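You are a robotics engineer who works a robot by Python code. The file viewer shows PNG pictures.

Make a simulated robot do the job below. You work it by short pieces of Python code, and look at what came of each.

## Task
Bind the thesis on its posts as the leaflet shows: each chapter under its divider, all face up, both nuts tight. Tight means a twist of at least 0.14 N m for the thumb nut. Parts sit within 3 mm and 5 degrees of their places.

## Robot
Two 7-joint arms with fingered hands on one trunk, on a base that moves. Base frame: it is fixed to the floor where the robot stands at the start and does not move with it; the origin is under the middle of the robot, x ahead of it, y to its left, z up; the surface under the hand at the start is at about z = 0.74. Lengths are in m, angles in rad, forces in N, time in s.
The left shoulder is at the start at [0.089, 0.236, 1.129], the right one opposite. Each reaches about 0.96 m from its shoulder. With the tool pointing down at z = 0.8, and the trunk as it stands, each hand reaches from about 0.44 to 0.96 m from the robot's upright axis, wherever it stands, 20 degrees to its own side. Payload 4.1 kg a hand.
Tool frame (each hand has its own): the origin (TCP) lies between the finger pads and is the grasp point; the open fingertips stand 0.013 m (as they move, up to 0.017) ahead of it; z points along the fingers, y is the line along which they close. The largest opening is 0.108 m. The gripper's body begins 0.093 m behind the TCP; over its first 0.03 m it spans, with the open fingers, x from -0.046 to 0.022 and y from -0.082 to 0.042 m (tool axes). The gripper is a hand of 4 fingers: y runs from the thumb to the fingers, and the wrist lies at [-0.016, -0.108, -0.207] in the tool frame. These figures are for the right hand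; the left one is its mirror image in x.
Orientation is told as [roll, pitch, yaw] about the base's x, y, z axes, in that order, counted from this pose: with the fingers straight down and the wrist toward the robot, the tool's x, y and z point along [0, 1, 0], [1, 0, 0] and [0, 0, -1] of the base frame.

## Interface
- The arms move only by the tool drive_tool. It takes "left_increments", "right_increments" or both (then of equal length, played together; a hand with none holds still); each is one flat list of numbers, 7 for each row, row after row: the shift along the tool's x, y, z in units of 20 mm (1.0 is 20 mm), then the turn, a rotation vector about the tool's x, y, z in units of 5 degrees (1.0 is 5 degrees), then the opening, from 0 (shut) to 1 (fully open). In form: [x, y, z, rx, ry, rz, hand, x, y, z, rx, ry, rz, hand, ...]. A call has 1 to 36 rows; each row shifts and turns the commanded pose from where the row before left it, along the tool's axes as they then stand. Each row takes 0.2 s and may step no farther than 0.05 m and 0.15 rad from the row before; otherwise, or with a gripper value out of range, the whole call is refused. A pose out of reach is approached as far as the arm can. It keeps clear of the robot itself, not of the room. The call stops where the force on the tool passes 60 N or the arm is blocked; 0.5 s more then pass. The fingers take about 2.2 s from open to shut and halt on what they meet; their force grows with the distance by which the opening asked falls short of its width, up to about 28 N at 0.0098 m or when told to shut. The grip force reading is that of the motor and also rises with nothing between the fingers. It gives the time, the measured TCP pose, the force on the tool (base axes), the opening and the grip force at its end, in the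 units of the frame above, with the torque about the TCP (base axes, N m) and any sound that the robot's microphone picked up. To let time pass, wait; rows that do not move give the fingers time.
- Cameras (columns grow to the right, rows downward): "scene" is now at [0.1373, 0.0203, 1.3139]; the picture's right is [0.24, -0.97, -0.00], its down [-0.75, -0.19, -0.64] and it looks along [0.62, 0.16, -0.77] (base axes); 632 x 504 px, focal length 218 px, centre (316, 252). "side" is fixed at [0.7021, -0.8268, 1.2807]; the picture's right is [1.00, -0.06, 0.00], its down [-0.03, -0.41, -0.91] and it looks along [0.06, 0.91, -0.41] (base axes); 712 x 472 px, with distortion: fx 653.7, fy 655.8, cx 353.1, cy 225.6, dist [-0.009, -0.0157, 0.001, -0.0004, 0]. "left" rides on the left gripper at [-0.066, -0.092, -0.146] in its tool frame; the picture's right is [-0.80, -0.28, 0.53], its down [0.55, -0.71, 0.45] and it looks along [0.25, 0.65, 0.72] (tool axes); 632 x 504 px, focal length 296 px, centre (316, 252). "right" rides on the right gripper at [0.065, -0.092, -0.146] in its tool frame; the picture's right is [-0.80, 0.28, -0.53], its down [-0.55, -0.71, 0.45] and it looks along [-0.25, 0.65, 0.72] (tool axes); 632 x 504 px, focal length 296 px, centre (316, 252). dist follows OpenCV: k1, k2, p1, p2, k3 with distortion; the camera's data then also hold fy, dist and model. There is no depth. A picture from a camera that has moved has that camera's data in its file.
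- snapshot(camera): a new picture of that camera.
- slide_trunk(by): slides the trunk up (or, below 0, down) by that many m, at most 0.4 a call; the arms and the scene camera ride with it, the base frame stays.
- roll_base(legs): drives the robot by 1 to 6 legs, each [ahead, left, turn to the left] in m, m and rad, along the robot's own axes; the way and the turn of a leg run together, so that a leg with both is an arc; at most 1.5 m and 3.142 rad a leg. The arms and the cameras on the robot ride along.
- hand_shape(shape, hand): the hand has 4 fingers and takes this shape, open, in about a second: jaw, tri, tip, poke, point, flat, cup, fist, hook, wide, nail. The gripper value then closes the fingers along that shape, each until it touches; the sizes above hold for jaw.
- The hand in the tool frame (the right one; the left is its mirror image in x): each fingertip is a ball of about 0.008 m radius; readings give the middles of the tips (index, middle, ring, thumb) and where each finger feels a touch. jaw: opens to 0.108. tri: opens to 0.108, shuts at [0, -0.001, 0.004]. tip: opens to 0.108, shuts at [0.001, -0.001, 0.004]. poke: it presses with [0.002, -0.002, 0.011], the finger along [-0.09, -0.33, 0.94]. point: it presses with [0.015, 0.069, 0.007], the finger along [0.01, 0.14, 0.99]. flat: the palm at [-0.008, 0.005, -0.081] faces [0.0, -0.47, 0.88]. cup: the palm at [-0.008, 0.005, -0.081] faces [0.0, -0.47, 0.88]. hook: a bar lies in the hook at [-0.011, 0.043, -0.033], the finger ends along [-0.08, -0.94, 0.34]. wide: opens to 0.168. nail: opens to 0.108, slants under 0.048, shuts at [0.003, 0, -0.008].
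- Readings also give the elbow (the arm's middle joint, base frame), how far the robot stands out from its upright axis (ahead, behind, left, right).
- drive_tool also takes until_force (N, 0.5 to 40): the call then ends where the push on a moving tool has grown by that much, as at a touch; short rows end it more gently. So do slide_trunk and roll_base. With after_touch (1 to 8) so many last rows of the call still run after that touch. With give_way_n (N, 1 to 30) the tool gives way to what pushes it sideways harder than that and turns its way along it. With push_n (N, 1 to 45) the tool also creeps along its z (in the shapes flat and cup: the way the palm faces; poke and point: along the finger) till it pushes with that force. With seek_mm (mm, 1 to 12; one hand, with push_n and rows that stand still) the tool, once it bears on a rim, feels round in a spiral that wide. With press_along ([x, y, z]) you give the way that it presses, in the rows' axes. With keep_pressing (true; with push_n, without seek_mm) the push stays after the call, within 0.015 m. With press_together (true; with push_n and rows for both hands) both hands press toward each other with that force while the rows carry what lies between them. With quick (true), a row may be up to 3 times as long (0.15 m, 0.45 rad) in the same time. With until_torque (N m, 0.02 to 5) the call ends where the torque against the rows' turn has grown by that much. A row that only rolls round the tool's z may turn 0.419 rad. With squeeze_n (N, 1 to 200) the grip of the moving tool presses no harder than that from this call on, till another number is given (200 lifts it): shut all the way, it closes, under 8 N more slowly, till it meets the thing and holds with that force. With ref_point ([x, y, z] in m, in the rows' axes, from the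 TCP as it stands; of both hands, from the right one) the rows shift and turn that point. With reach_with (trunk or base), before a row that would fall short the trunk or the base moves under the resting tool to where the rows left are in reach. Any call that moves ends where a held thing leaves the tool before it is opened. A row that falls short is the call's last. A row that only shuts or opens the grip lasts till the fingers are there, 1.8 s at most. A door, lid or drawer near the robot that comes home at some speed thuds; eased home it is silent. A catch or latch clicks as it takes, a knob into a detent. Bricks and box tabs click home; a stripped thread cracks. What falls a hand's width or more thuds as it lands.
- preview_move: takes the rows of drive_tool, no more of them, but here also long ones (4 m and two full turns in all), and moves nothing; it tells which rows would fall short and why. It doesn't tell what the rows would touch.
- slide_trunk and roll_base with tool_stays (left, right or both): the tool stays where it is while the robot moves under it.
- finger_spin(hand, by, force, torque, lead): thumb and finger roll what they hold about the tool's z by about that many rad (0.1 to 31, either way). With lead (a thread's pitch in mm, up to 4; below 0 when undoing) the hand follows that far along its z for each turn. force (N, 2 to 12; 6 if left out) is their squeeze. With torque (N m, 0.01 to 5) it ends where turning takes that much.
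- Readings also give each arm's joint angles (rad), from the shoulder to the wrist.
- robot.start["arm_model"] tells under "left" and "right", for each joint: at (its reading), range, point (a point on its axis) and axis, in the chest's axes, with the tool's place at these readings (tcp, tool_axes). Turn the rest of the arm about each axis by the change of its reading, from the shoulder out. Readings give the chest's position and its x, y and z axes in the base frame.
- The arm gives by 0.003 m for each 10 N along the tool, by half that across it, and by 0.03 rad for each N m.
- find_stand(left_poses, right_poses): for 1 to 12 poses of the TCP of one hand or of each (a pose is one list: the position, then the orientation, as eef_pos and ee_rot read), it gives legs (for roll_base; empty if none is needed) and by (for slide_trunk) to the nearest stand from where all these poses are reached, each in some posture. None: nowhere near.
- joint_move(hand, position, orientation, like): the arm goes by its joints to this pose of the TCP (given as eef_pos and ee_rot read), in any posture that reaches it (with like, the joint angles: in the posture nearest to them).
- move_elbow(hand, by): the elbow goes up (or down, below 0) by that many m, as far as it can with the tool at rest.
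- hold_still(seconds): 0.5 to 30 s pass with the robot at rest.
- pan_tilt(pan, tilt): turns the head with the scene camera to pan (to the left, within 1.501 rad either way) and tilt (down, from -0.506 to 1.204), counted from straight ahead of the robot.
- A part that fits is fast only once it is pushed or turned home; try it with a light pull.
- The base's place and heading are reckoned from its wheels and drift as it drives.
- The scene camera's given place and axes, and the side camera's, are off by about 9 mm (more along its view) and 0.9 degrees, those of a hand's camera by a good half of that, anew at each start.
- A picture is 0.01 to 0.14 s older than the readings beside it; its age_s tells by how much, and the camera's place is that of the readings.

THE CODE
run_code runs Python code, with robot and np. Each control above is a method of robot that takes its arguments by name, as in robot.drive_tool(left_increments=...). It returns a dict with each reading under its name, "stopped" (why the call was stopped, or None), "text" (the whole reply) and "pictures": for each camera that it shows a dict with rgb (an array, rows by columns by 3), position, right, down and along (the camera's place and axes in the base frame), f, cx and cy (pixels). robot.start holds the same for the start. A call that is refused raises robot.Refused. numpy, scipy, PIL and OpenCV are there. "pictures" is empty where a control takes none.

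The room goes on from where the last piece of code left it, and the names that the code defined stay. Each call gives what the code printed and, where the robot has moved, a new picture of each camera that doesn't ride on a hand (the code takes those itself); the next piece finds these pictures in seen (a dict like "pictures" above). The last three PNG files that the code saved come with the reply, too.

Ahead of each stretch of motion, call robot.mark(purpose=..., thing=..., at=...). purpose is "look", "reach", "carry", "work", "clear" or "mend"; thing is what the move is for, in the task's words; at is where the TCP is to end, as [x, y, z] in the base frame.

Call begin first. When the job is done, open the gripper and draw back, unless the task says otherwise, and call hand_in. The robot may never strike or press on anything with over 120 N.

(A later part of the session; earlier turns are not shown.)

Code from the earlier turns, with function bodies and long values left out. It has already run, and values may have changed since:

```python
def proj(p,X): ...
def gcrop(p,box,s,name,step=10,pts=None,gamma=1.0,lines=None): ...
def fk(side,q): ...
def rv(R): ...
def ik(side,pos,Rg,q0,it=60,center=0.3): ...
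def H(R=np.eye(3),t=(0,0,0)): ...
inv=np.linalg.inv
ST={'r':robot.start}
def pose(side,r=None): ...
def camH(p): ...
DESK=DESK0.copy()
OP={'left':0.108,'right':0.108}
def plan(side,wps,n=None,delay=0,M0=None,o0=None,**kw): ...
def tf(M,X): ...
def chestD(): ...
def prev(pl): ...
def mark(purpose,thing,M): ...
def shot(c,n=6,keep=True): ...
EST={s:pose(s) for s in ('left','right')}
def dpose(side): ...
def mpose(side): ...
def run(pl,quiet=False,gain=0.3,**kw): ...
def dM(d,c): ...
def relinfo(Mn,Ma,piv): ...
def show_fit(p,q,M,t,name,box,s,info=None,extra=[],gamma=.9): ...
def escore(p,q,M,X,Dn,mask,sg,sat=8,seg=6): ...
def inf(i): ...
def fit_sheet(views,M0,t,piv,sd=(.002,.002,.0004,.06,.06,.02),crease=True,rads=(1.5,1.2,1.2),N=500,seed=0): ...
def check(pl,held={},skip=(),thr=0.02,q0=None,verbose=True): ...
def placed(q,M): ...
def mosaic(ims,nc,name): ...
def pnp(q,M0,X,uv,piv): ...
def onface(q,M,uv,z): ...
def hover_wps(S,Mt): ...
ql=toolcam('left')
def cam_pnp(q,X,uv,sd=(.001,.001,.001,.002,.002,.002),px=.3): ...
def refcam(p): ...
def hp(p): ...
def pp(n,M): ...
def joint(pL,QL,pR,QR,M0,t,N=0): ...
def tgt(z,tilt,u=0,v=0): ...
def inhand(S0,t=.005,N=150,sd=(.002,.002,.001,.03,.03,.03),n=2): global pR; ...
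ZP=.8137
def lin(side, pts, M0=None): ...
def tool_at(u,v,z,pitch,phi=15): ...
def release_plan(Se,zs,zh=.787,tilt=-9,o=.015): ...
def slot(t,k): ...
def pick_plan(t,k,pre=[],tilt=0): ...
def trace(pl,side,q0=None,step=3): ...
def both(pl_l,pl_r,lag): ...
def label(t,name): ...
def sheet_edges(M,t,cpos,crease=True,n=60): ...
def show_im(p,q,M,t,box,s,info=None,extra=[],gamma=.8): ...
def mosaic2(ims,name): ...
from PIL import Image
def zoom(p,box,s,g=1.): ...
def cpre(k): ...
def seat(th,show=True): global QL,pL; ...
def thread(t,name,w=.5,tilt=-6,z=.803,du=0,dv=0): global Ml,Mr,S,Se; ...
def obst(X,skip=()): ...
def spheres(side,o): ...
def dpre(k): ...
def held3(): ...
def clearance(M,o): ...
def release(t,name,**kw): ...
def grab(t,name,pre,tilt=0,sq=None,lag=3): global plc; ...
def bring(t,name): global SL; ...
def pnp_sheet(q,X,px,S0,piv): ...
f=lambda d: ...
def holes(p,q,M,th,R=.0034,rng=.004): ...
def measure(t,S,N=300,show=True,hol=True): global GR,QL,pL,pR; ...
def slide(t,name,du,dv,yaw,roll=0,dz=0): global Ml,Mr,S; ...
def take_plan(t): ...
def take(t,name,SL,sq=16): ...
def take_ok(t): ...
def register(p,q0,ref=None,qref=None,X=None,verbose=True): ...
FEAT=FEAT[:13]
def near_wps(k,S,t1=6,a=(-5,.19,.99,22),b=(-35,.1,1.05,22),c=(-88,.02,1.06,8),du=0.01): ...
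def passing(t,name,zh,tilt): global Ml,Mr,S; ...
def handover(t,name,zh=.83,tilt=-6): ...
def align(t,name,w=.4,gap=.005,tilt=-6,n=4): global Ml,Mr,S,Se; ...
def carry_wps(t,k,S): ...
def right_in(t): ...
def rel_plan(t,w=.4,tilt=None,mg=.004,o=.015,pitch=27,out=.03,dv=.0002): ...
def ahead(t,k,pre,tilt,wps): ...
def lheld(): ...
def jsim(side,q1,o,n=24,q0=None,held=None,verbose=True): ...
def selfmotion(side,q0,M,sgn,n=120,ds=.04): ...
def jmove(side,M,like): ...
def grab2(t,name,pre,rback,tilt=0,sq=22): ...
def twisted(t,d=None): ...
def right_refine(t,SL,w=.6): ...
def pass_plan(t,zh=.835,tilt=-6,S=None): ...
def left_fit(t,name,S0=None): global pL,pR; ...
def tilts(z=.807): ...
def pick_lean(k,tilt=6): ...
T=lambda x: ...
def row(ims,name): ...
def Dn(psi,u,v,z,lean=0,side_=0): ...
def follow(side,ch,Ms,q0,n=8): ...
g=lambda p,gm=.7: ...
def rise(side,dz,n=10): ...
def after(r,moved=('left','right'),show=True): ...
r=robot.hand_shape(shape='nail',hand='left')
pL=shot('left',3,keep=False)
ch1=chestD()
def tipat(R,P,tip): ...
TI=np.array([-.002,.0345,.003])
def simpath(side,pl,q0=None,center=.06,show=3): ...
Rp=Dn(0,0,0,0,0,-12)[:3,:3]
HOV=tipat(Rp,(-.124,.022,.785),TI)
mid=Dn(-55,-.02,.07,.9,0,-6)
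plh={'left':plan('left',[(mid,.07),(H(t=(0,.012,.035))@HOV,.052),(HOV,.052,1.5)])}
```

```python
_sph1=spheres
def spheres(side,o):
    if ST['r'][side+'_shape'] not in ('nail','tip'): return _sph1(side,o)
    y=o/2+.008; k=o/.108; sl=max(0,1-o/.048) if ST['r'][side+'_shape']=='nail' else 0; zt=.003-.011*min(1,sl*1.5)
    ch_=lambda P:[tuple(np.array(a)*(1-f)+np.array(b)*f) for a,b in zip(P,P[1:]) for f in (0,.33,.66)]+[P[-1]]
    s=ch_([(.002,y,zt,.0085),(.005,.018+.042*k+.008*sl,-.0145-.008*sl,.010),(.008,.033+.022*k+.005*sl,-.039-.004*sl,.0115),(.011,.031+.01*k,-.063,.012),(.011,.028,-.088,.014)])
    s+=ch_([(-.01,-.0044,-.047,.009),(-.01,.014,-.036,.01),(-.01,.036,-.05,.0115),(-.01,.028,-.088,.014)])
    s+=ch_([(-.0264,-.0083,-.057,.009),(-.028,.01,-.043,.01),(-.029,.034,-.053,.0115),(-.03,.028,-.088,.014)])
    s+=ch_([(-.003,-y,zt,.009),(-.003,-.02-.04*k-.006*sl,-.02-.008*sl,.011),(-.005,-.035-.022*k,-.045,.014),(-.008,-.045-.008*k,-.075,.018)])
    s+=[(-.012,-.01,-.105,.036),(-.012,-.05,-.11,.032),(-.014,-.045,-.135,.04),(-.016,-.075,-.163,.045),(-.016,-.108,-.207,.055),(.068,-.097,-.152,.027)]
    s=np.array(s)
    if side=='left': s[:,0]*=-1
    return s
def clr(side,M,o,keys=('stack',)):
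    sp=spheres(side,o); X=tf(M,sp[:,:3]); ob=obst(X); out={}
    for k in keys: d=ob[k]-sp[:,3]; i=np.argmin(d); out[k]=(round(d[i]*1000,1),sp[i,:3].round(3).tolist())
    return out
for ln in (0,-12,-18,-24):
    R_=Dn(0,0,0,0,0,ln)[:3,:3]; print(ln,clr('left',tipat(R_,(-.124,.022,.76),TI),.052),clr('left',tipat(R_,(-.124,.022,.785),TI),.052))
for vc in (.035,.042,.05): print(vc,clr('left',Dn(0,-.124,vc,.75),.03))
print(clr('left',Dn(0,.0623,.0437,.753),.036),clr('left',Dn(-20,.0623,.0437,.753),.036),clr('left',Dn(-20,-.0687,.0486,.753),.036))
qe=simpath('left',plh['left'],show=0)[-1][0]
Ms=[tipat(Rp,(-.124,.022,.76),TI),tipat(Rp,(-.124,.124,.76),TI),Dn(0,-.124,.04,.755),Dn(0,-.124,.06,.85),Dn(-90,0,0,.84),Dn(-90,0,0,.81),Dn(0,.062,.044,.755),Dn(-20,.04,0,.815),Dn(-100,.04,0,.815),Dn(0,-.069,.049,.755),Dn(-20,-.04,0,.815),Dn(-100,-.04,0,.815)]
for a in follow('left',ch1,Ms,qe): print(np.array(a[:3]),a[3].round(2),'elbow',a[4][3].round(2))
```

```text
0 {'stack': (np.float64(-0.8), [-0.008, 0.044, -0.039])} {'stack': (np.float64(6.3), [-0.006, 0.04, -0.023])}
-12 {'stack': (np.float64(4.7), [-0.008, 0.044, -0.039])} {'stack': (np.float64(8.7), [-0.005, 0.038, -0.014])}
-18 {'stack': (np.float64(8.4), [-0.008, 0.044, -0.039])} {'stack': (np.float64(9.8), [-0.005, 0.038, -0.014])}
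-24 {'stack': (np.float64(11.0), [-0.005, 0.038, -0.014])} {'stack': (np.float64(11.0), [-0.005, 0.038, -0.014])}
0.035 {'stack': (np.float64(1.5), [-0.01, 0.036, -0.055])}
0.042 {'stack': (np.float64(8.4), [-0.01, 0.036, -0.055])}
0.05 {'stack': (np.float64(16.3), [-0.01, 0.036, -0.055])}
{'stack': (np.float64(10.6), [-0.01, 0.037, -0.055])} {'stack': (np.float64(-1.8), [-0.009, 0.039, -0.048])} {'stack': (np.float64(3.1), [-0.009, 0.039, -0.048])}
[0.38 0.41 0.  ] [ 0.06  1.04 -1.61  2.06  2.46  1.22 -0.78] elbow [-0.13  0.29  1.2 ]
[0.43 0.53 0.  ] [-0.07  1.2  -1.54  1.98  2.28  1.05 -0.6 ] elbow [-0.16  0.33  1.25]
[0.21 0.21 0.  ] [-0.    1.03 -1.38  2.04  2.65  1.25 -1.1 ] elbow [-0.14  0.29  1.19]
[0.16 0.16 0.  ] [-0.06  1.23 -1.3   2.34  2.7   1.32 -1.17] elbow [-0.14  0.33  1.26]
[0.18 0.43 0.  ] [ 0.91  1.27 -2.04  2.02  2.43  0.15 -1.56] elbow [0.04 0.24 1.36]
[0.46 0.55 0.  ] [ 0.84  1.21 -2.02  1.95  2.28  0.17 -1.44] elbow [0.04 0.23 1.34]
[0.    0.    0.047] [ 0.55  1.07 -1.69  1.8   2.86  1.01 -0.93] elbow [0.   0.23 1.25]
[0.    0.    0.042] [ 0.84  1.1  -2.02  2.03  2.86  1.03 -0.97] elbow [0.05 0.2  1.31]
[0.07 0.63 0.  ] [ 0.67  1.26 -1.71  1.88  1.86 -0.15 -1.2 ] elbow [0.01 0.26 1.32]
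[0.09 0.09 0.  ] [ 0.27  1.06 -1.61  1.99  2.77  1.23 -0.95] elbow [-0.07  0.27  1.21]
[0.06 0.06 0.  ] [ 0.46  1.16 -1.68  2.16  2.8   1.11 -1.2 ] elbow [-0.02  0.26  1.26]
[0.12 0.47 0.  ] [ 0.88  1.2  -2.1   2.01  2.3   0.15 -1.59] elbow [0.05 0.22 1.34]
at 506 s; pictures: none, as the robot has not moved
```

```python
Rp=Dn(0,0,0,0,0,-16)[:3,:3]; HOV=tipat(Rp,(-.124,.022,.785),TI); HOV2=H(t=(0,.015,.045))@HOV
Mc=inv(ch1)@HOV2; qg,err,mg,pts=ik('left',Mc[:3,3],Mc[:3,:3],[-.4,.9,-.9,1.9,-.8,-.8,1.8],it=80,center=.2); print(qg.round(2),err,mg,tf(ch1,pts)[3].round(2))
qn=np.array(ST['r']['left_joint angles'])
for dip in (0,.4):
  print('dip',dip)
  for f in np.linspace(0,1,9):
    q=qn+(qg-qn)*f; q[5]+=dip*np.sin(np.pi*f); p,R,pts,axs=fk('left',q); M=ch1@H(R,p); print('  ',M[:3,3].round(3),'z axis',M[:3,2].round(2),'psi %.0f'%np.degrees(np.arctan2(M[1,1],M[0,1])),q.round(2))
for name,wps in {'a':[(Dn(-25,-.04,.05,.92),.07)],'b':[(Dn(-40,0.02,.0,.95),.07)],'c':[(Dn(-50,0.03,.03,.95,0,10),.07)],'d':[(Dn(-50,0.03,.03,.95,10,0),.07)],'e':[(Dn(-50,0.03,.03,.95,-10,0),.07)],'f':[(Dn(-50,0.03,.03,.95,0,20),.07)]}.items():
    pl_=plan('left',wps+[(HOV2,.052),(HOV,.052,1.5)])
    for c in (0,.06,.15):
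        o=simpath('left',pl_,show=0,center=c); print(name,c,len(pl_),o[-1][0].round(2),'maxdq %.2f'%max(a[1] for a in o),'mg %.2f'%min(a[2] for a in o),'err %.3f'%max(a[3] for a in o))
```

```text
[-0.62  1.06 -0.96  1.94 -1.11 -0.74  2.43] 3.002224531865041e-16 0.53012485227568 [-0.31  0.35  1.25]
dip 0
   [0.147 0.047 1.001] z axis [ 0. -0. -1.] psi -118 [ 0.79  1.52 -1.31  1.84  2.23 -0.88 -1.62]
   [0.123 0.107 0.935] z axis [-0.1   0.3  -0.95] psi -107 [ 0.61  1.46 -1.27  1.86  1.81 -0.87 -1.11]
   [0.099 0.149 0.884] z axis [-0.17  0.49 -0.85] psi -93 [ 0.43  1.4  -1.22  1.87  1.4  -0.85 -0.6 ]
   [0.072 0.169 0.844] z axis [-0.22  0.57 -0.79] psi -73 [ 0.26  1.35 -1.18  1.88  0.98 -0.83 -0.1 ]
   [0.04  0.169 0.813] z axis [-0.24  0.54 -0.8 ] psi -51 [ 0.08  1.29 -1.14  1.89  0.56 -0.81  0.41]
   [0.002 0.152 0.793] z axis [-0.23  0.43 -0.87] psi -34 [-0.09  1.23 -1.09  1.9   0.15 -0.8   0.92]
   [-0.043  0.122  0.788] z axis [-0.17  0.25 -0.95] psi -21 [-0.27  1.17 -1.05  1.91 -0.27 -0.78  1.42]
   [-0.096  0.083  0.801] z axis [-0.09  0.   -1.  ] psi -10 [-0.45  1.12 -1.01  1.92 -0.69 -0.76  1.93]
   [-0.158  0.04   0.832] z axis [-0.   -0.28 -0.96] psi 0 [-0.62  1.06 -0.96  1.94 -1.11 -0.74  2.43]
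dip 0.4
   [0.147 0.047 1.001] z axis [ 0. -0. -1.] psi -118 [ 0.79  1.52 -1.31  1.84  2.23 -0.88 -1.62]
   [0.15  0.085 0.933] z axis [-0.01  0.21 -0.98] psi -102 [ 0.61  1.46 -1.27  1.86  1.81 -0.71 -1.11]
   [0.139 0.096 0.882] z axis [-0.04  0.29 -0.96] psi -85 [ 0.43  1.4  -1.22  1.87  1.4  -0.56 -0.6 ]
   [0.107 0.09  0.845] z axis [-0.09  0.26 -0.96] psi -71 [ 0.26  1.35 -1.18  1.88  0.98 -0.46 -0.1 ]
   [0.056 0.078 0.817] z axis [-0.16  0.2  -0.97] psi -58 [ 0.08  1.29 -1.14  1.89  0.56 -0.41  0.41]
   [-0.005  0.068  0.799] z axis [-0.22  0.13 -0.97] psi -46 [-0.09  1.23 -1.09  1.9   0.15 -0.43  0.92]
   [-0.065  0.061  0.792] z axis [-0.24  0.03 -0.97] psi -31 [-0.27  1.17 -1.05  1.91 -0.27 -0.49  1.42]
   [-0.116  0.053  0.801] z axis [-0.16 -0.1  -0.98] psi -15 [-0.45  1.12 -1.01  1.92 -0.69 -0.61  1.93]
   [-0.158  0.04   0.832] z axis [-0.   -0.28 -0.96] psi 0 [-0.62  1.06 -0.96  1.94 -1.11 -0.74  2.43]
a 0 20 [-0.93  0.27 -0.29  1.91 -0.26 -0.28  0.86] maxdq 0.81 mg 0.17 err 0.000
a 0.06 20 [-0.93  0.29 -0.3   1.9  -0.33 -0.27  0.95] maxdq 0.80 mg 0.17 err 0.000
a 0.15 20 [-0.93  0.32 -0.32  1.88 -0.43 -0.26  1.07] maxdq 0.78 mg 0.18 err 0.000
b 0 20 [-0.92  0.33 -0.32  1.87 -0.47 -0.25  1.12] maxdq 0.76 mg 0.18 err 0.000
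b 0.06 20 [-0.92  0.35 -0.33  1.86 -0.53 -0.25  1.2 ] maxdq 0.75 mg 0.19 err 0.000
b 0.15 20 [-0.91  0.38 -0.35  1.84 -0.63 -0.24  1.33] maxdq 0.72 mg 0.19 err 0.000
c 0 21 [-0.93  0.31 -0.31  1.89 -0.38 -0.26  1.01] maxdq 0.78 mg 0.17 err 0.000
c 0.06 21 [-0.93  0.33 -0.32  1.88 -0.45 -0.26  1.1 ] maxdq 0.77 mg 0.18 err 0.000
c 0.15 21 [-0.92  0.36 -0.34  1.86 -0.56 -0.25  1.24] maxdq 0.77 mg 0.18 err 0.000
d 0 20 [-0.89  0.48 -0.4   1.8  -0.89 -0.26  1.69] maxdq 0.56 mg 0.22 err 0.000
d 0.06 20 [-0.88  0.51 -0.42  1.8  -0.94 -0.27  1.77] maxdq 0.55 mg 0.22 err 0.000
d 0.15 20 [-0.86  0.56 -0.46  1.79 -1.02 -0.3   1.89] maxdq 0.54 mg 0.22 err 0.000
e 0 20 [ 0.21  1.07 -1.82  2.13  2.41  1.3  -0.62] maxdq 0.29 mg 0.14 err 0.000
e 0.06 20 [ 0.18  1.08 -1.78  2.13  2.41  1.27 -0.64] maxdq 0.31 mg 0.14 err 0.000
e 0.15 20 [ 0.13  1.09 -1.72  2.13  2.4   1.25 -0.67] maxdq 0.35 mg 0.14 err 0.000
f 0 21 [-0.92  0.33 -0.32  1.87 -0.46 -0.26  1.11] maxdq 0.84 mg 0.18 err 0.000
f 0.06 21 [-0.92  0.36 -0.34  1.86 -0.54 -0.25  1.22] maxdq 0.83 mg 0.18 err 0.000
f 0.15 21 [-0.91  0.39 -0.36  1.84 -0.66 -0.24  1.37] maxdq 0.82 mg 0.19 err 0.000
at 506 s; pictures: none, as the robot has not moved
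```

```python
HOV3=H(t=(.01,.025,.085))@HOV
Mc=inv(ch1)@HOV3; qg,err,mg,pts=ik('left',Mc[:3,3],Mc[:3,:3],[-.4,1.1,-1.0,2.0,-.9,-.8,2.2],it=40,center=.1); print(HOV3[:3,3],qg.round(2),err,mg,tf(ch1,pts).round(2))
jsim('left',qg,.108)
Ms=[HOV,tipat(Rp,(-.124,.022,.76),TI),tipat(Rp,(-.124,.124,.76),TI),Dn(0,-.124,.045,.755),Dn(0,-.124,.06,.85),Dn(-90,0,0,.84),Dn(-90,0,0,.81),Dn(0,.062,.044,.755),Dn(-20,.04,0,.815),Dn(-100,.04,0,.815),Dn(0,-.069,.049,.755),Dn(-20,-.04,0,.815),Dn(-100,-.04,0,.815)]
for a in follow('left',ch1,Ms,qg): print(np.array(a[:3]),a[3].round(2),'elbow',a[4][3].round(2))
```

```text
[-0.1485  0.0497  0.8723] [-0.62  1.19 -1.    2.06 -1.06 -0.8   2.45] 2.618455766672135e-16 0.45444281742129755 [[-0.29 -0.07  1.42]
 [-0.28  0.01  1.42]
 [-0.28  0.12  1.39]
 [-0.28  0.37  1.29]
 [-0.28  0.32  1.19]
 [-0.26  0.12  1.07]
 [-0.22  0.11  1.02]]
{'desk': (36, 15), 'board': (31, 15), 'stack': (61, 23), 'rackD': (47, 13), 'post-1': (65, 22)}
[[ 0.15  0.05  1.   -0.    0.29  1.42]
 [ 0.12  0.11  0.94 -0.02  0.3   1.39]
 [ 0.09  0.16  0.89 -0.04  0.31  1.36]
 [ 0.06  0.18  0.86 -0.06  0.32  1.33]
 [ 0.03  0.18  0.83 -0.1   0.33  1.31]
 [-0.01  0.17  0.82 -0.14  0.34  1.29]
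 [-0.05  0.14  0.82 -0.18  0.35  1.28]
 [-0.09  0.1   0.83 -0.23  0.36  1.28]
 [-0.15  0.05  0.87 -0.28  0.37  1.29]]
[0.48 0.52 0.  ] [-0.53  0.97 -1.02  1.79 -1.13 -0.73  2.48] elbow [-0.3   0.33  1.22]
[0.49 0.49 0.  ] [-0.54  0.91 -0.98  1.7  -1.19 -0.67  2.51] elbow [-0.32  0.32  1.2 ]
[0.03 0.03 0.  ] [-0.61  1.05 -0.89  1.57 -1.51 -0.56  2.97] elbow [-0.3   0.35  1.25]
[0.2  0.67 0.  ] [-0.48  0.86 -0.99  1.77 -0.84 -0.91  2.02] elbow [-0.31  0.3   1.18]
[0.41 0.41 0.  ] [-0.53  1.07 -1.03  2.1  -0.77 -1.06  1.99] elbow [-0.28  0.35  1.24]
[0.44 0.8  0.  ] [ 0.11  1.27 -1.16  1.71 -0.99  0.28  1.48] elbow [-0.1   0.32  1.28]
[0.81 0.89 0.  ] [ 0.07  1.19 -1.13  1.62 -0.98  0.31  1.42] elbow [-0.1   0.31  1.25]
[0.84 0.85 0.  ] [-0.1   0.96 -1.05  1.66 -0.44 -0.82  1.92] elbow [-0.17  0.29  1.18]
[0.62 0.62 0.  ] [-0.05  1.1  -1.15  1.89 -0.45 -0.75  1.73] elbow [-0.15  0.31  1.22]
[0.66 0.99 0.  ] [ 0.27  1.2  -1.28  1.52 -0.82  0.44  1.22] elbow [-0.06  0.29  1.26]
[0.62 0.62 0.  ] [-0.53  0.75 -0.74  1.76 -0.72 -0.77  1.75] elbow [-0.34  0.28  1.16]
[0.55 0.55 0.  ] [-0.36  0.97 -0.94  1.97 -0.57 -0.77  1.56] elbow [-0.25  0.32  1.2 ]
[0.57 0.8  0.  ] [ 0.21  1.25 -1.41  1.71 -0.77  0.23  1.14] elbow [-0.08  0.31  1.28]
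at 506 s; pictures: none, as the robot has not moved
```

```python
best=None
for dz,ln in [(.10,-16),(.10,-8),(.10,0),(.12,0),(.085,0),(.085,-8)]:
    M=H(Dn(0,0,0,0,0,ln)[:3,:3],HOV[:3,3]+[.015,.02,dz]); Mc=inv(ch1)@M
    q_,err,mg,pts=ik('left',Mc[:3,3],Mc[:3,:3],[-.4,1.1,-1.0,2.0,-.9,-.8,2.2],it=40,center=.1)
    low=jsim('left',q_,.108,verbose=False); zs=[(ch1@H(*fk('left',qn+(q_-qn)*f)[:2][::-1]))[2,3] for f in np.linspace(0,1,21)]
    print(dz,ln,q_.round(2),round(mg,2),{k:round(v[0]*1000) for k,v in low.items() if v[0]<.07},'sink %.3f'%(M[2,3]-min(zs)))
```

```text
0.1 -16 [-0.61  1.21 -1.01  2.11 -1.02 -0.83  2.41] 0.4 {'desk': 42, 'board': 37, 'stack': 65, 'rackD': 51, 'post-1': 66} sink 0.063
0.1 -8 [-0.55  1.18 -1.09  2.19 -0.88 -1.02  2.18] 0.33 {'desk': 35, 'board': 30, 'stack': 61, 'rackD': 57, 'post-1': 65} sink 0.065
0.1 0 [-0.52  1.11 -1.13  2.23 -0.79 -1.19  1.97] 0.28 {'desk': 31, 'board': 24, 'stack': 55, 'post-1': 62} sink 0.065
0.12 0 [-0.53  1.14 -1.13  2.3  -0.79 -1.22  1.96] 0.22 {'desk': 40, 'board': 34, 'stack': 62, 'post-1': 68} sink 0.073
0.085 0 [-0.51  1.09 -1.13  2.18 -0.8  -1.17  1.99] 0.33 {'desk': 23, 'board': 17, 'stack': 49, 'post-1': 57} sink 0.059
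0.085 -8 [-0.54  1.15 -1.09  2.14 -0.89 -0.99  2.19] 0.38 {'desk': 28, 'board': 22, 'stack': 54, 'rackD': 56, 'post-1': 60} sink 0.058
at 506 s; pictures: none, as the robot has not moved
```

```python
for dz,ln in [(.10,-16),(.085,-16),(.085,-22)]:
    M=H(Dn(0,0,0,0,0,ln)[:3,:3],HOV[:3,3]+[.012,.022,dz]); Mc=inv(ch1)@M
    q_,err,mg,pts=ik('left',Mc[:3,3],Mc[:3,:3],[-.4,1.1,-1.0,2.0,-.9,-.8,2.2],it=40,center=.1)
    try:
        mark('reach','brass strip',M); r=jmove('left',M,q_); break
    except robot.Refused as e: print(dz,ln,'refused',e)
pL=shot('left',4,keep=False); Image.fromarray(pL['rgb']).resize((1264,1008),Image.BICUBIC).save('a.png')
```

```text
at [-0.1469  0.0457  0.8884] q [-0.68  1.18 -0.93  2.11 -1.04 -0.79  2.39] t 510.1 None []
at 510 s; pictures: scene, side, a.png
```

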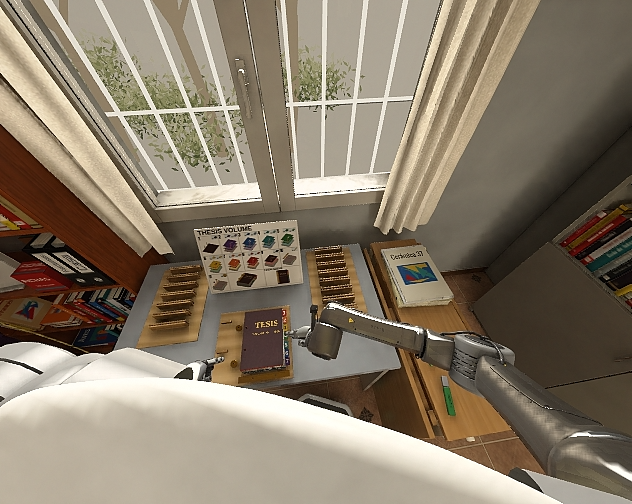

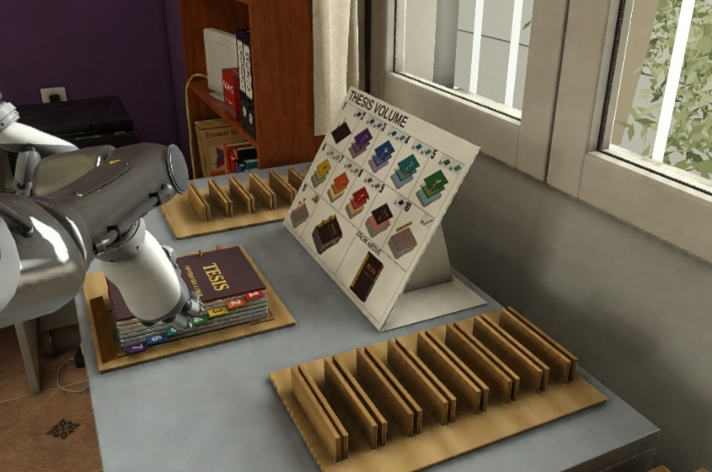

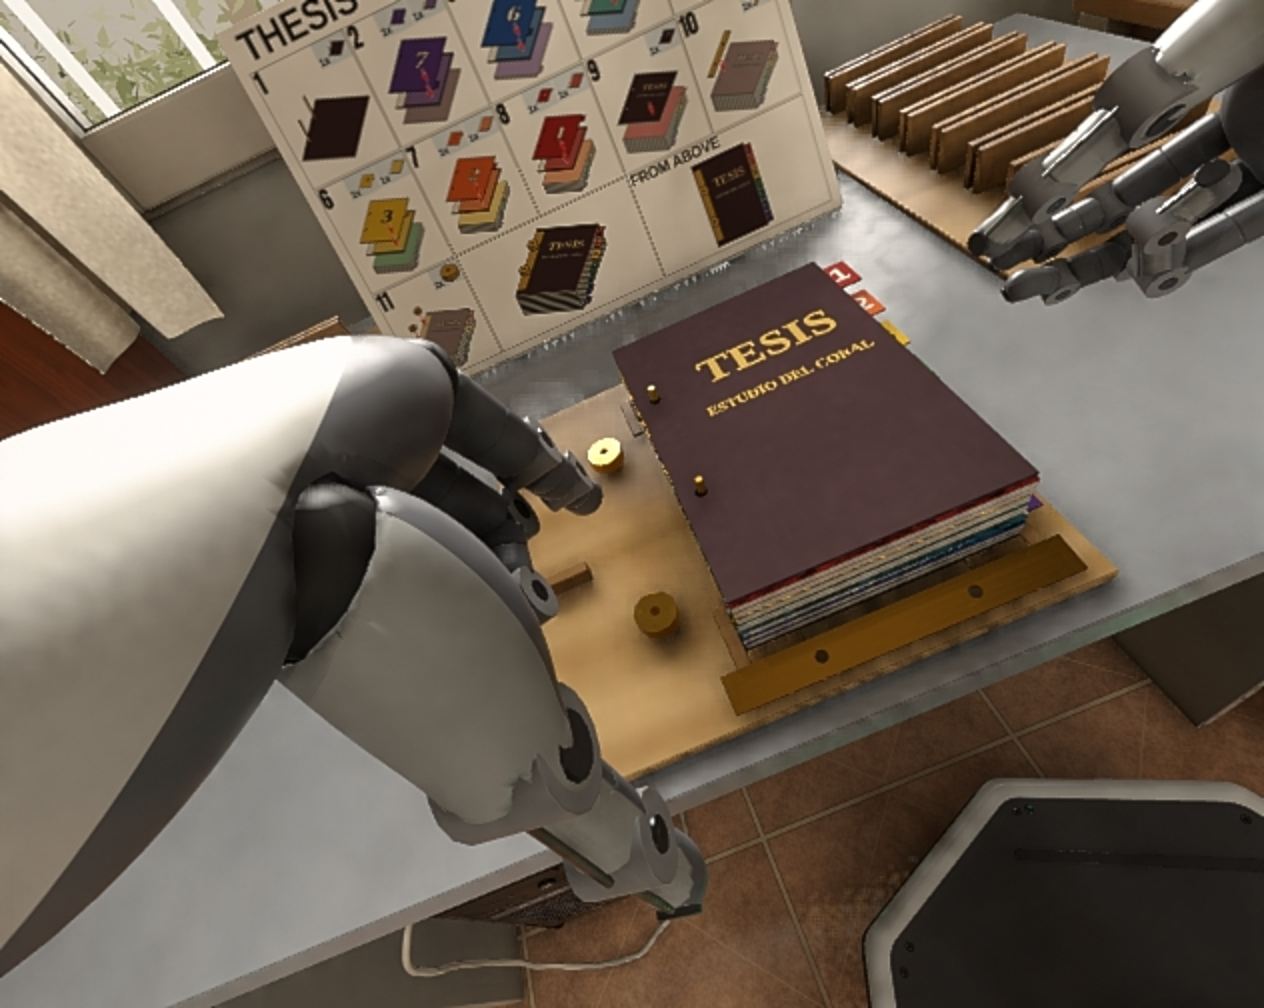

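```python
pL=shot('left',8,keep=True); qA=placed(ql,mpose('left')); pA=pL
STRIP=np.array([(-.1336,.0303,.7505),(-.1145,.0306,.753),(-.114,-.150,.753),(-.133,-.150,.7505),(-.1245,-.020,.7517),(-.1243,-.100,.7517)])
PTS=np.r_[STRIP,FEAT[1:3],[(.04,0,.802),(-.04,0,.802),(.04,0,ZP),(-.04,0,ZP),(-.139,-.1615,.7472),(-.105,.0133,.802),(.105,.0125,.802),(-.105,-.135,.802),(.105,-.1355,.802)]]
x=proj(qA,PTS); print(x.round(1))
gcrop(g(pL),(290,170,450,370),6,'a.png',20,pts=x); gcrop(g(pL),(460,220,570,320),8,'b.png',20,pts=x)
```

```text
[[365.3 357.7]
 [357.3 339.4]
 [525.4 267.2]
 [539.7 283.4]
 [408.4 328.9]
 [484.4 296.4]
 [300.  226.6]
 [325.1 305.7]
 [325.9 202.2]
 [348.8 247.5]
 [323.2 195.2]
 [346.3 240.6]
 [555.2 285.1]
 [360.6 303.1]
 [303.3 177.8]
 [515.  236.4]
 [403.3 131.9]]
at 510 s; pictures: a.png, b.png
```

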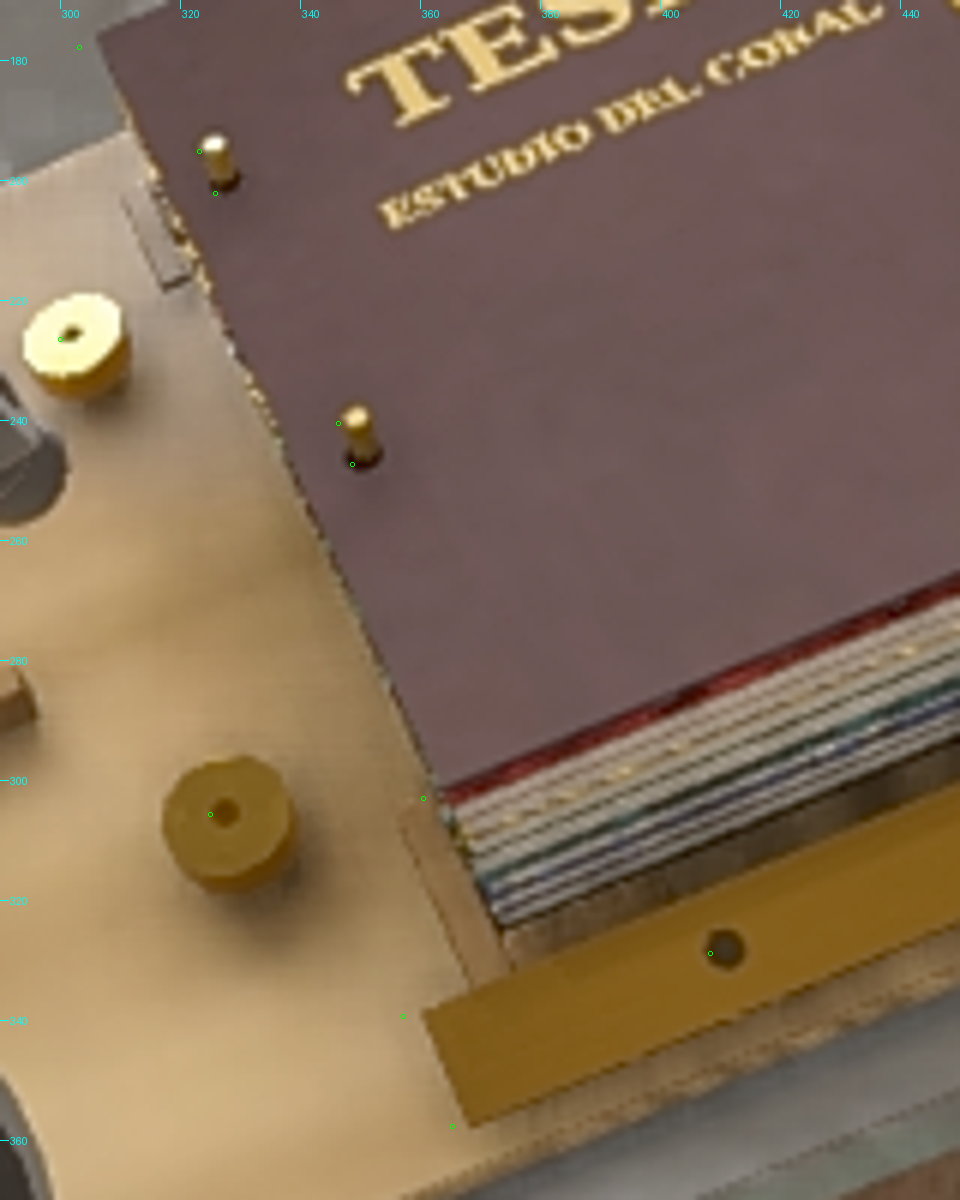

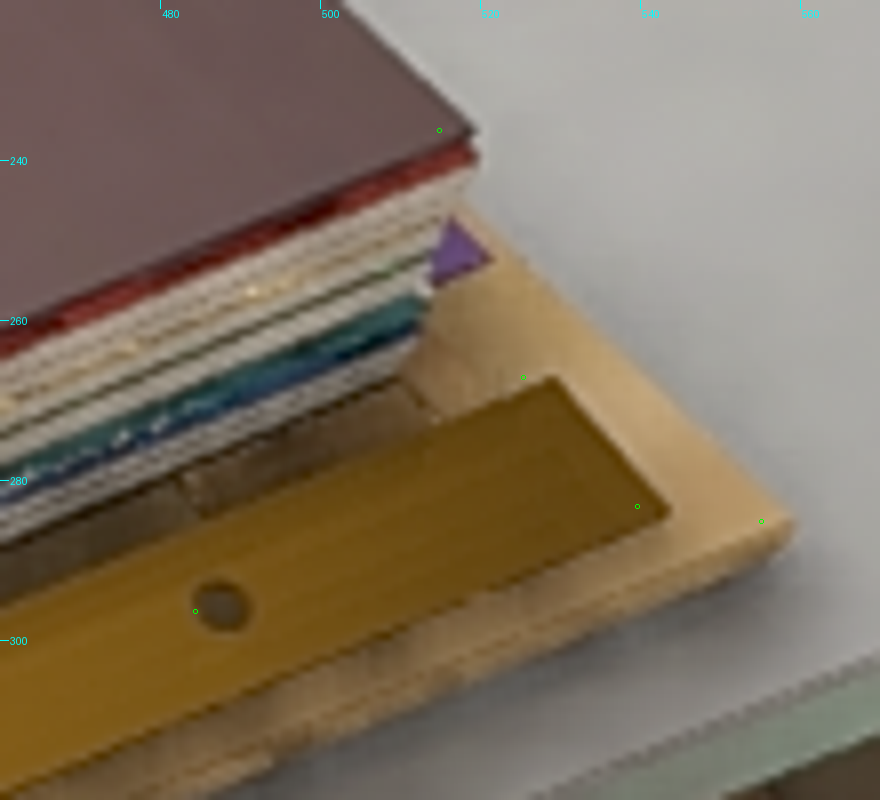

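```python
idx=[0,1,2,3,4,5,6,7,12,13,14,15]
uv=[(368.3,357.8),(360.5,338.5),(529.4,267.1),(543.9,284.1),(411,328),(487.75,295.75),(301.8,225.5),(327.5,305.3),(559.1,284.8),(363.5,302.2),(306.2,175.7),(519.3,236.3)]
for sd in [(.003,)*3+(.002,)*3,(.003,)*3+(.006,)*3]:
    qA2,d,e=cam_pnp(qA,PTS[idx],uv,sd=sd); print((d*1000).round(1),e,(proj(qA2,PTS[idx])-uv).round(1).tolist())
    Mt=camH(qA2)@inv(camH(ql)); print(' true-reported',((Mt[:3,3]-mpose('left')[:3,3])*1000).round(1),np.degrees(rv(Mt[:3,:3]@mpose('left')[:3,:3].T)).round(2))
ft=np.array(ST['r']['left_fingertips']); print(ft); x=proj(ql,ft)
circ=lambda q,c,r,n=24:proj(q,np.array([c]))[0]+q['f']*r/((np.array(c)-q['position'])@q['along'])*np.c_[np.cos(np.linspace(0,6.283,n)),np.sin(np.linspace(0,6.283,n))]
a=gcrop(g(pL),(255,205,315,275),10,None,10,pts=x,lines=[circ(ql,ft[0],.008)]); b=gcrop(g(pL),(290,395,365,470),9,None,10,pts=x,lines=[circ(ql,ft[3],.008)]); row([a,b],'a.png')
```

```text
[-2.6  0.8  1.5 -1.  -0.5 -2.1] 0.3676108749053905 [[-0.2, -0.5], [-0.5, 0.4], [-0.1, -0.5], [-0.2, -1.2], [0.5, 0.4], [0.3, 0.2], [0.2, 0.1], [-0.0, -0.3], [0.2, -0.1], [0.2, 0.2], [-0.8, 1.0], [-0.1, -0.8]]
 true-reported [ 1.   2.8 -0.9] [-0.04  0.04  0.12]
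[-2.   0.3  0.6 -2.8 -3.4 -3.9] 0.33765282528574286 [[-0.3, -0.8], [-0.5, 0.1], [-0.1, -0.2], [-0.3, -0.9], [0.4, 0.3], [0.2, 0.3], [0.7, -0.1], [0.2, -0.6], [0.1, 0.3], [0.1, 0.0], [-0.3, 0.8], [-0.1, -0.4]]
 true-reported [ 0.4  2.6 -0.2] [0.03 0.06 0.33]
[[-0.0002  0.0605  0.0025]
 [ 0.0099 -0.0044 -0.0514]
 [ 0.0273 -0.0082 -0.0591]
 [ 0.0065 -0.0612  0.0018]]
at 510 s; pictures: a.png
```

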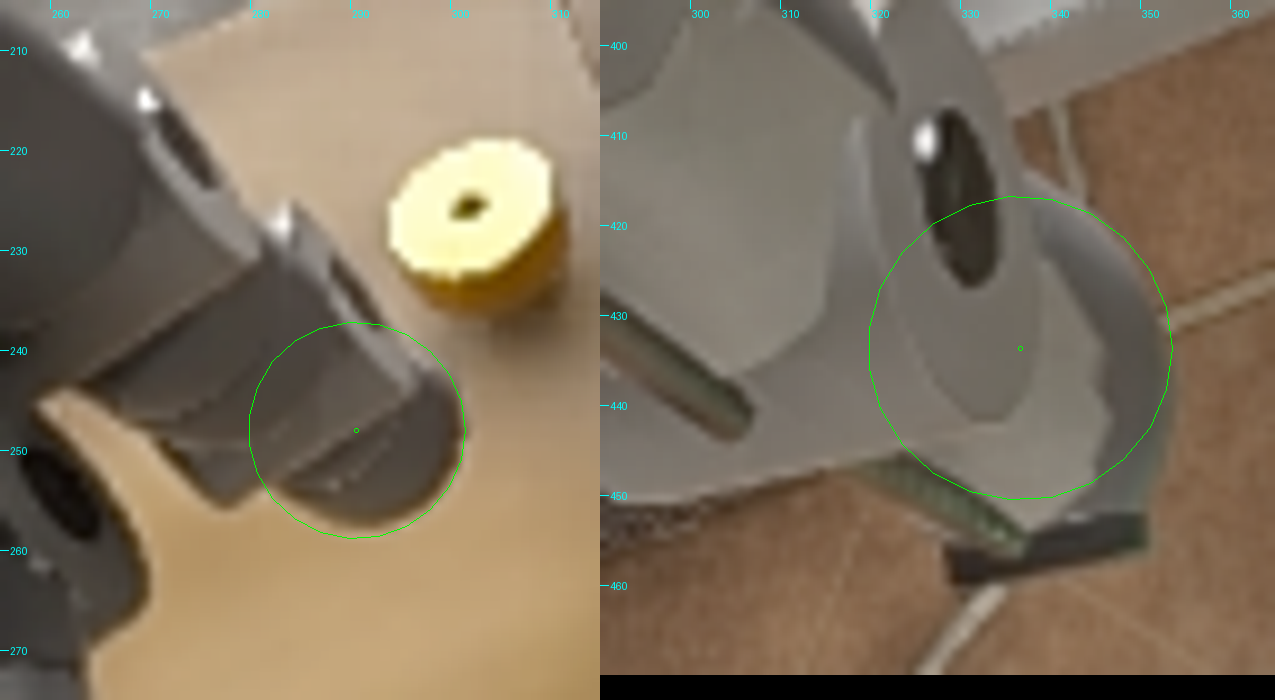

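```python
OFF={'left':np.array([.0007,.0027,-.0005]),'right':np.zeros(3)}
def cmd(side,M): return H(t=-OFF[side])@M
def true(side): return H(t=OFF[side])@dpose(side)
TI=np.array([-.001,.0345,.003])
P0=tipat(Rp,(-.124,.0215,.7597+.005),TI)
print(clr('left',P0,.052,('stack','desk')),clr('left',H(t=(0,0,-.005))@P0,.052,('stack','desk')))
pl={'left':plan('left',[(cmd('left',H(t=(0,.006,.035))@P0),.052),(cmd('left',P0),.052,2.2)])}
check(pl,thr=.02); simpath('left',pl['left'],show=5)
if 'every row is in reach' in prev(pl):
    mark('reach','brass strip, free end',P0); run(pl)
    ft=np.array(ST['r']['left_fingertips']); print(ft,tf(true('left'),ft[[0,3]]))
    pL=shot('left',4,keep=False); q_=placed(ql,true('left')); gcrop(g(pL),(230,150,480,420),4,'a.png',20,pts=proj(q_,PTS))
```

```text
{'stack': (np.float64(6.5), [-0.008, 0.044, -0.039]), 'desk': (np.float64(15.3), [-0.002, 0.034, 0.003])} {'stack': (np.float64(5.9), [-0.008, 0.044, -0.039]), 'desk': (np.float64(10.3), [-0.002, 0.034, 0.003])}
 rows 10 near: {'left desk': (16, 9), 'left board': (9, 9), 'left stack': (5, 9)} [('left', 'margin 0.41 err 0.0000')]
    0 [-0.66  1.17 -0.94  2.1  -1.03 -0.79  2.38] dq 0.01 mg 0.41 err 0.000 [-0.3   0.37  1.29]
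    5 [-0.58  1.   -0.98  1.87 -1.1  -0.73  2.43] dq 0.05 mg 0.57 err 0.000 [-0.31  0.34  1.23]
    9 [-0.53  0.91 -0.99  1.72 -1.16 -0.69  2.49] dq 0.01 mg 0.52 err 0.000 [-0.32  0.32  1.2 ]
 preview: ['every row is in reach']
   left at [-0.1592  0.0201  0.7675] err mm [-0.  -0.5 -0.3] deg [ 0.07 -0.06  0.1 ] F [0.1 0.4 0.6] open 0.0523 grip 0.1 q [-0.54  0.91 -0.98  1.71 -1.18 -0.68  2.5 ]
 t 512.6 stopped: None []
[[-0.0004  0.0284 -0.0063]
 [ 0.0085 -0.0038 -0.0525]
 [ 0.0271 -0.0078 -0.0615]
 [ 0.0018 -0.0299 -0.0053]] [[-0.1301  0.0245  0.7734]
 [-0.1884  0.0263  0.7718]]
at 513 s; pictures: scene, side, a.png
```

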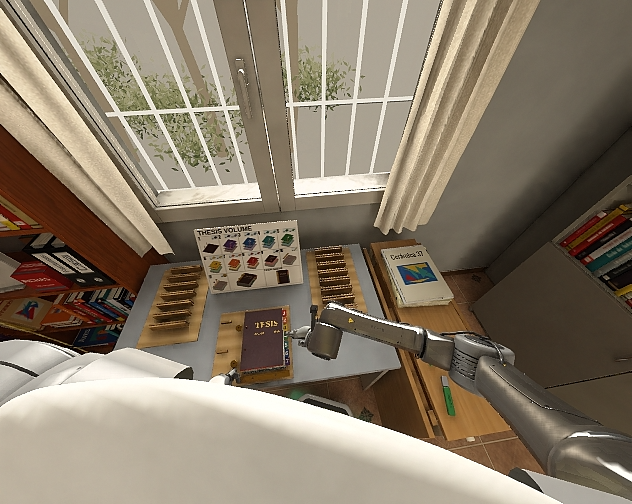

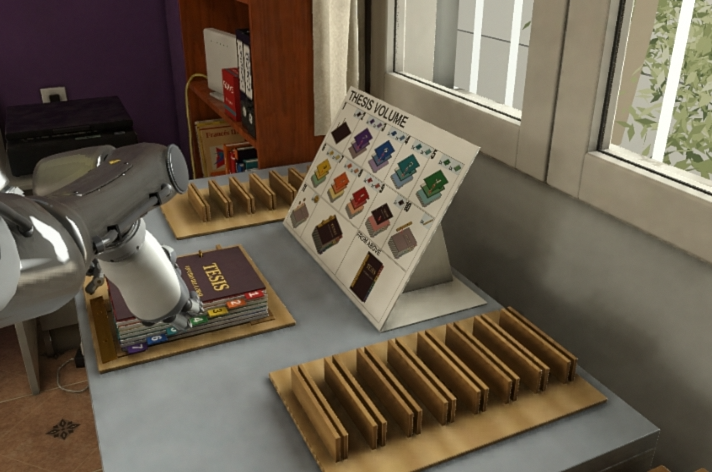

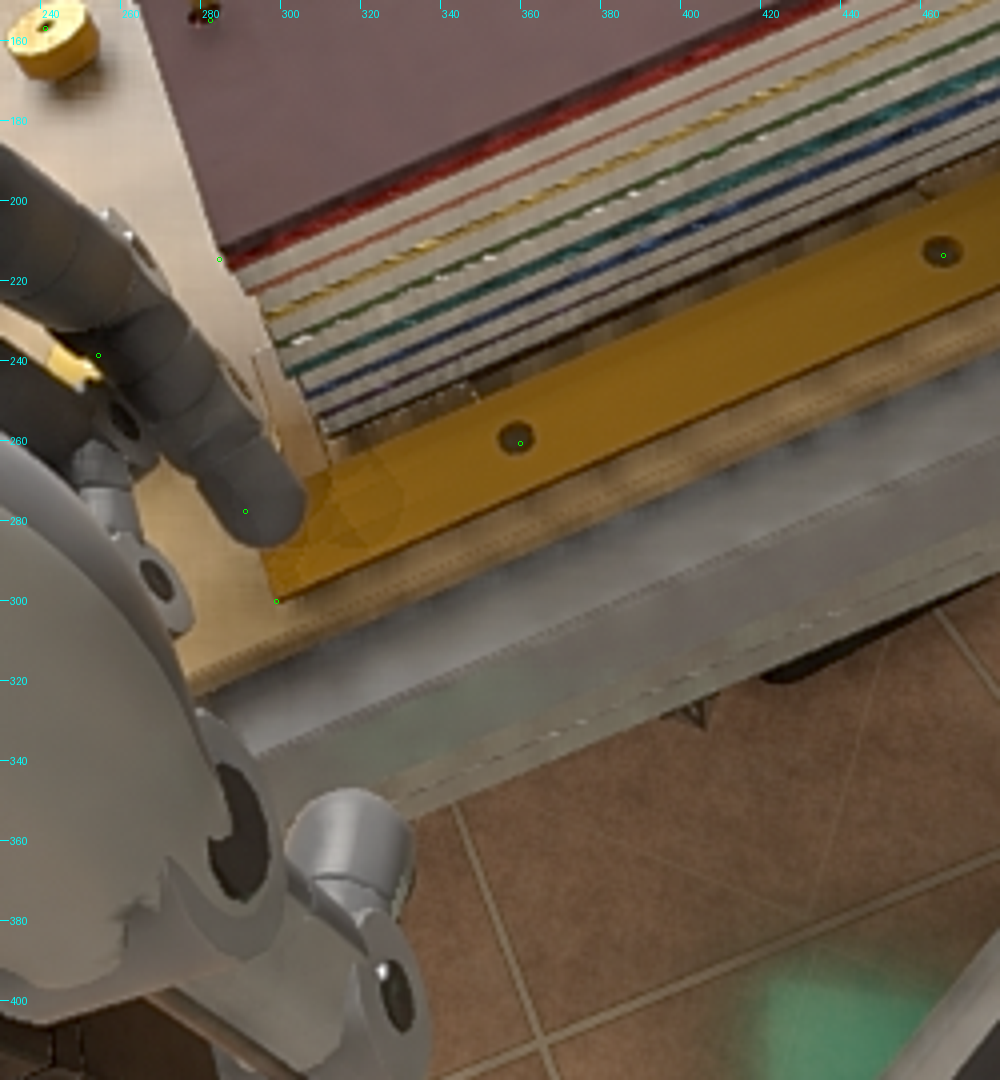

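```python
TI=np.array([-.001,.0505,.003]); qn=np.array(ST['r']['left_joint angles'])
for psi,le in [(0,0),(0,10),(0,-10),(-10,10),(-10,-10)]:
    Ra=Dn(psi,0,0,0,le,-16)[:3,:3]; Rb=Dn(psi,0,0,0,le,0)[:3,:3]
    A=tipat(Ra,(-.124,.0215,.7597),TI); B=tipat(Rb,(-.122,.125,.7597),TI)
    print(psi,le,A[:3,2].round(2),clr('left',A,.085),[(float(a[1]),a[3].round(2)) for a in follow('left',ch1,[A,B],qn)])
```

```text
0 0 [ 0.   -0.28 -0.96] {'stack': (np.float64(11.2), [-0.005, 0.051, -0.014])} [(0.48, array([-0.57,  0.89, -0.97,  1.69, -1.23, -0.67,  2.52])), (0.56, array([-0.59,  1.  , -1.01,  1.72, -1.05, -0.84,  2.32]))]
0 10 [-0.17 -0.28 -0.95] {'stack': (np.float64(7.1), [-0.008, 0.05, -0.039])} [(0.63, array([-0.52,  0.97, -1.03,  1.82, -0.87, -0.65,  2.3 ])), (0.65, array([-0.5 ,  1.11, -1.11,  1.84, -0.75, -0.81,  2.18]))]
0 -10 [ 0.17 -0.28 -0.95] {'stack': (np.float64(12.4), [-0.002, 0.05, 0.003])} [(0.28, array([-0.54,  0.84, -1.02,  1.56, -1.49, -0.82,  2.72])), (0.49, array([-0.6 ,  0.93, -1.01,  1.58, -1.3 , -0.94,  2.51]))]
-10 10 [-0.21 -0.24 -0.95] {'stack': (np.float64(5.6), [-0.008, 0.05, -0.039])} [(0.68, array([-0.48,  1.03, -1.05,  1.8 , -0.93, -0.53,  2.28])), (0.67, array([-0.48,  1.16, -1.13,  1.8 , -0.85, -0.71,  2.16]))]
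-10 -10 [ 0.12 -0.3  -0.95] {'stack': (np.float64(12.5), [-0.002, 0.05, 0.003])} [(0.19, array([-0.46,  0.94, -1.1 ,  1.54, -1.59, -0.77,  2.81])), (0.41, array([-0.53,  1.02, -1.1 ,  1.53, -1.42, -0.9 ,  2.59]))]
at 513 s; pictures: none, as the robot has not moved
```

```python
Ra=Dn(2,0,0,0,-8,-14)[:3,:3]
P0=tipat(Ra,(-.124,.0215,.7597+.005),TI)
pl={'left':plan('left',[(cmd('left',H(t=(0,0,.004))@P0),.085),(cmd('left',P0),.085,4)])}
check(pl,thr=.02)
if 'every row is in reach' in prev(pl):
    mark('reach','brass strip, free end',P0); run(pl)
    ft=np.array(ST['r']['left_fingertips']); print(ft,tf(true('left'),ft[[0,3]]))
    pL=shot('left',4,keep=False); q_=placed(ql,true('left')); gcrop(g(pL),(230,150,480,420),4,'a.png',20,pts=proj(q_,PTS))
```

```text
rows 6 near: {'left desk': (16, 5), 'left board': (9, 5), 'left stack': (6, 0)} [('left', 'margin 0.42 err 0.0000')]
 preview: ['every row is in reach']
   left at [-0.1742  0.0184  0.7608] err mm [ 0.9 -0.4 -0. ] deg [-0.15  0.09 -0.09] F [0.2 0.6 0.3] open 0.0832 grip 0.0 q [-0.58  0.82 -0.98  1.62 -1.38 -0.81  2.59]
 t 514.3 stopped: None []
[[-0.0008  0.0491  0.005 ]
 [ 0.0099 -0.0037 -0.0507]
 [ 0.027  -0.007  -0.0608]
 [ 0.006  -0.0494  0.0028]] [[-0.1248  0.021   0.7625]
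 [-0.2226  0.0248  0.7493]]
at 514 s; pictures: scene, side, a.png
```

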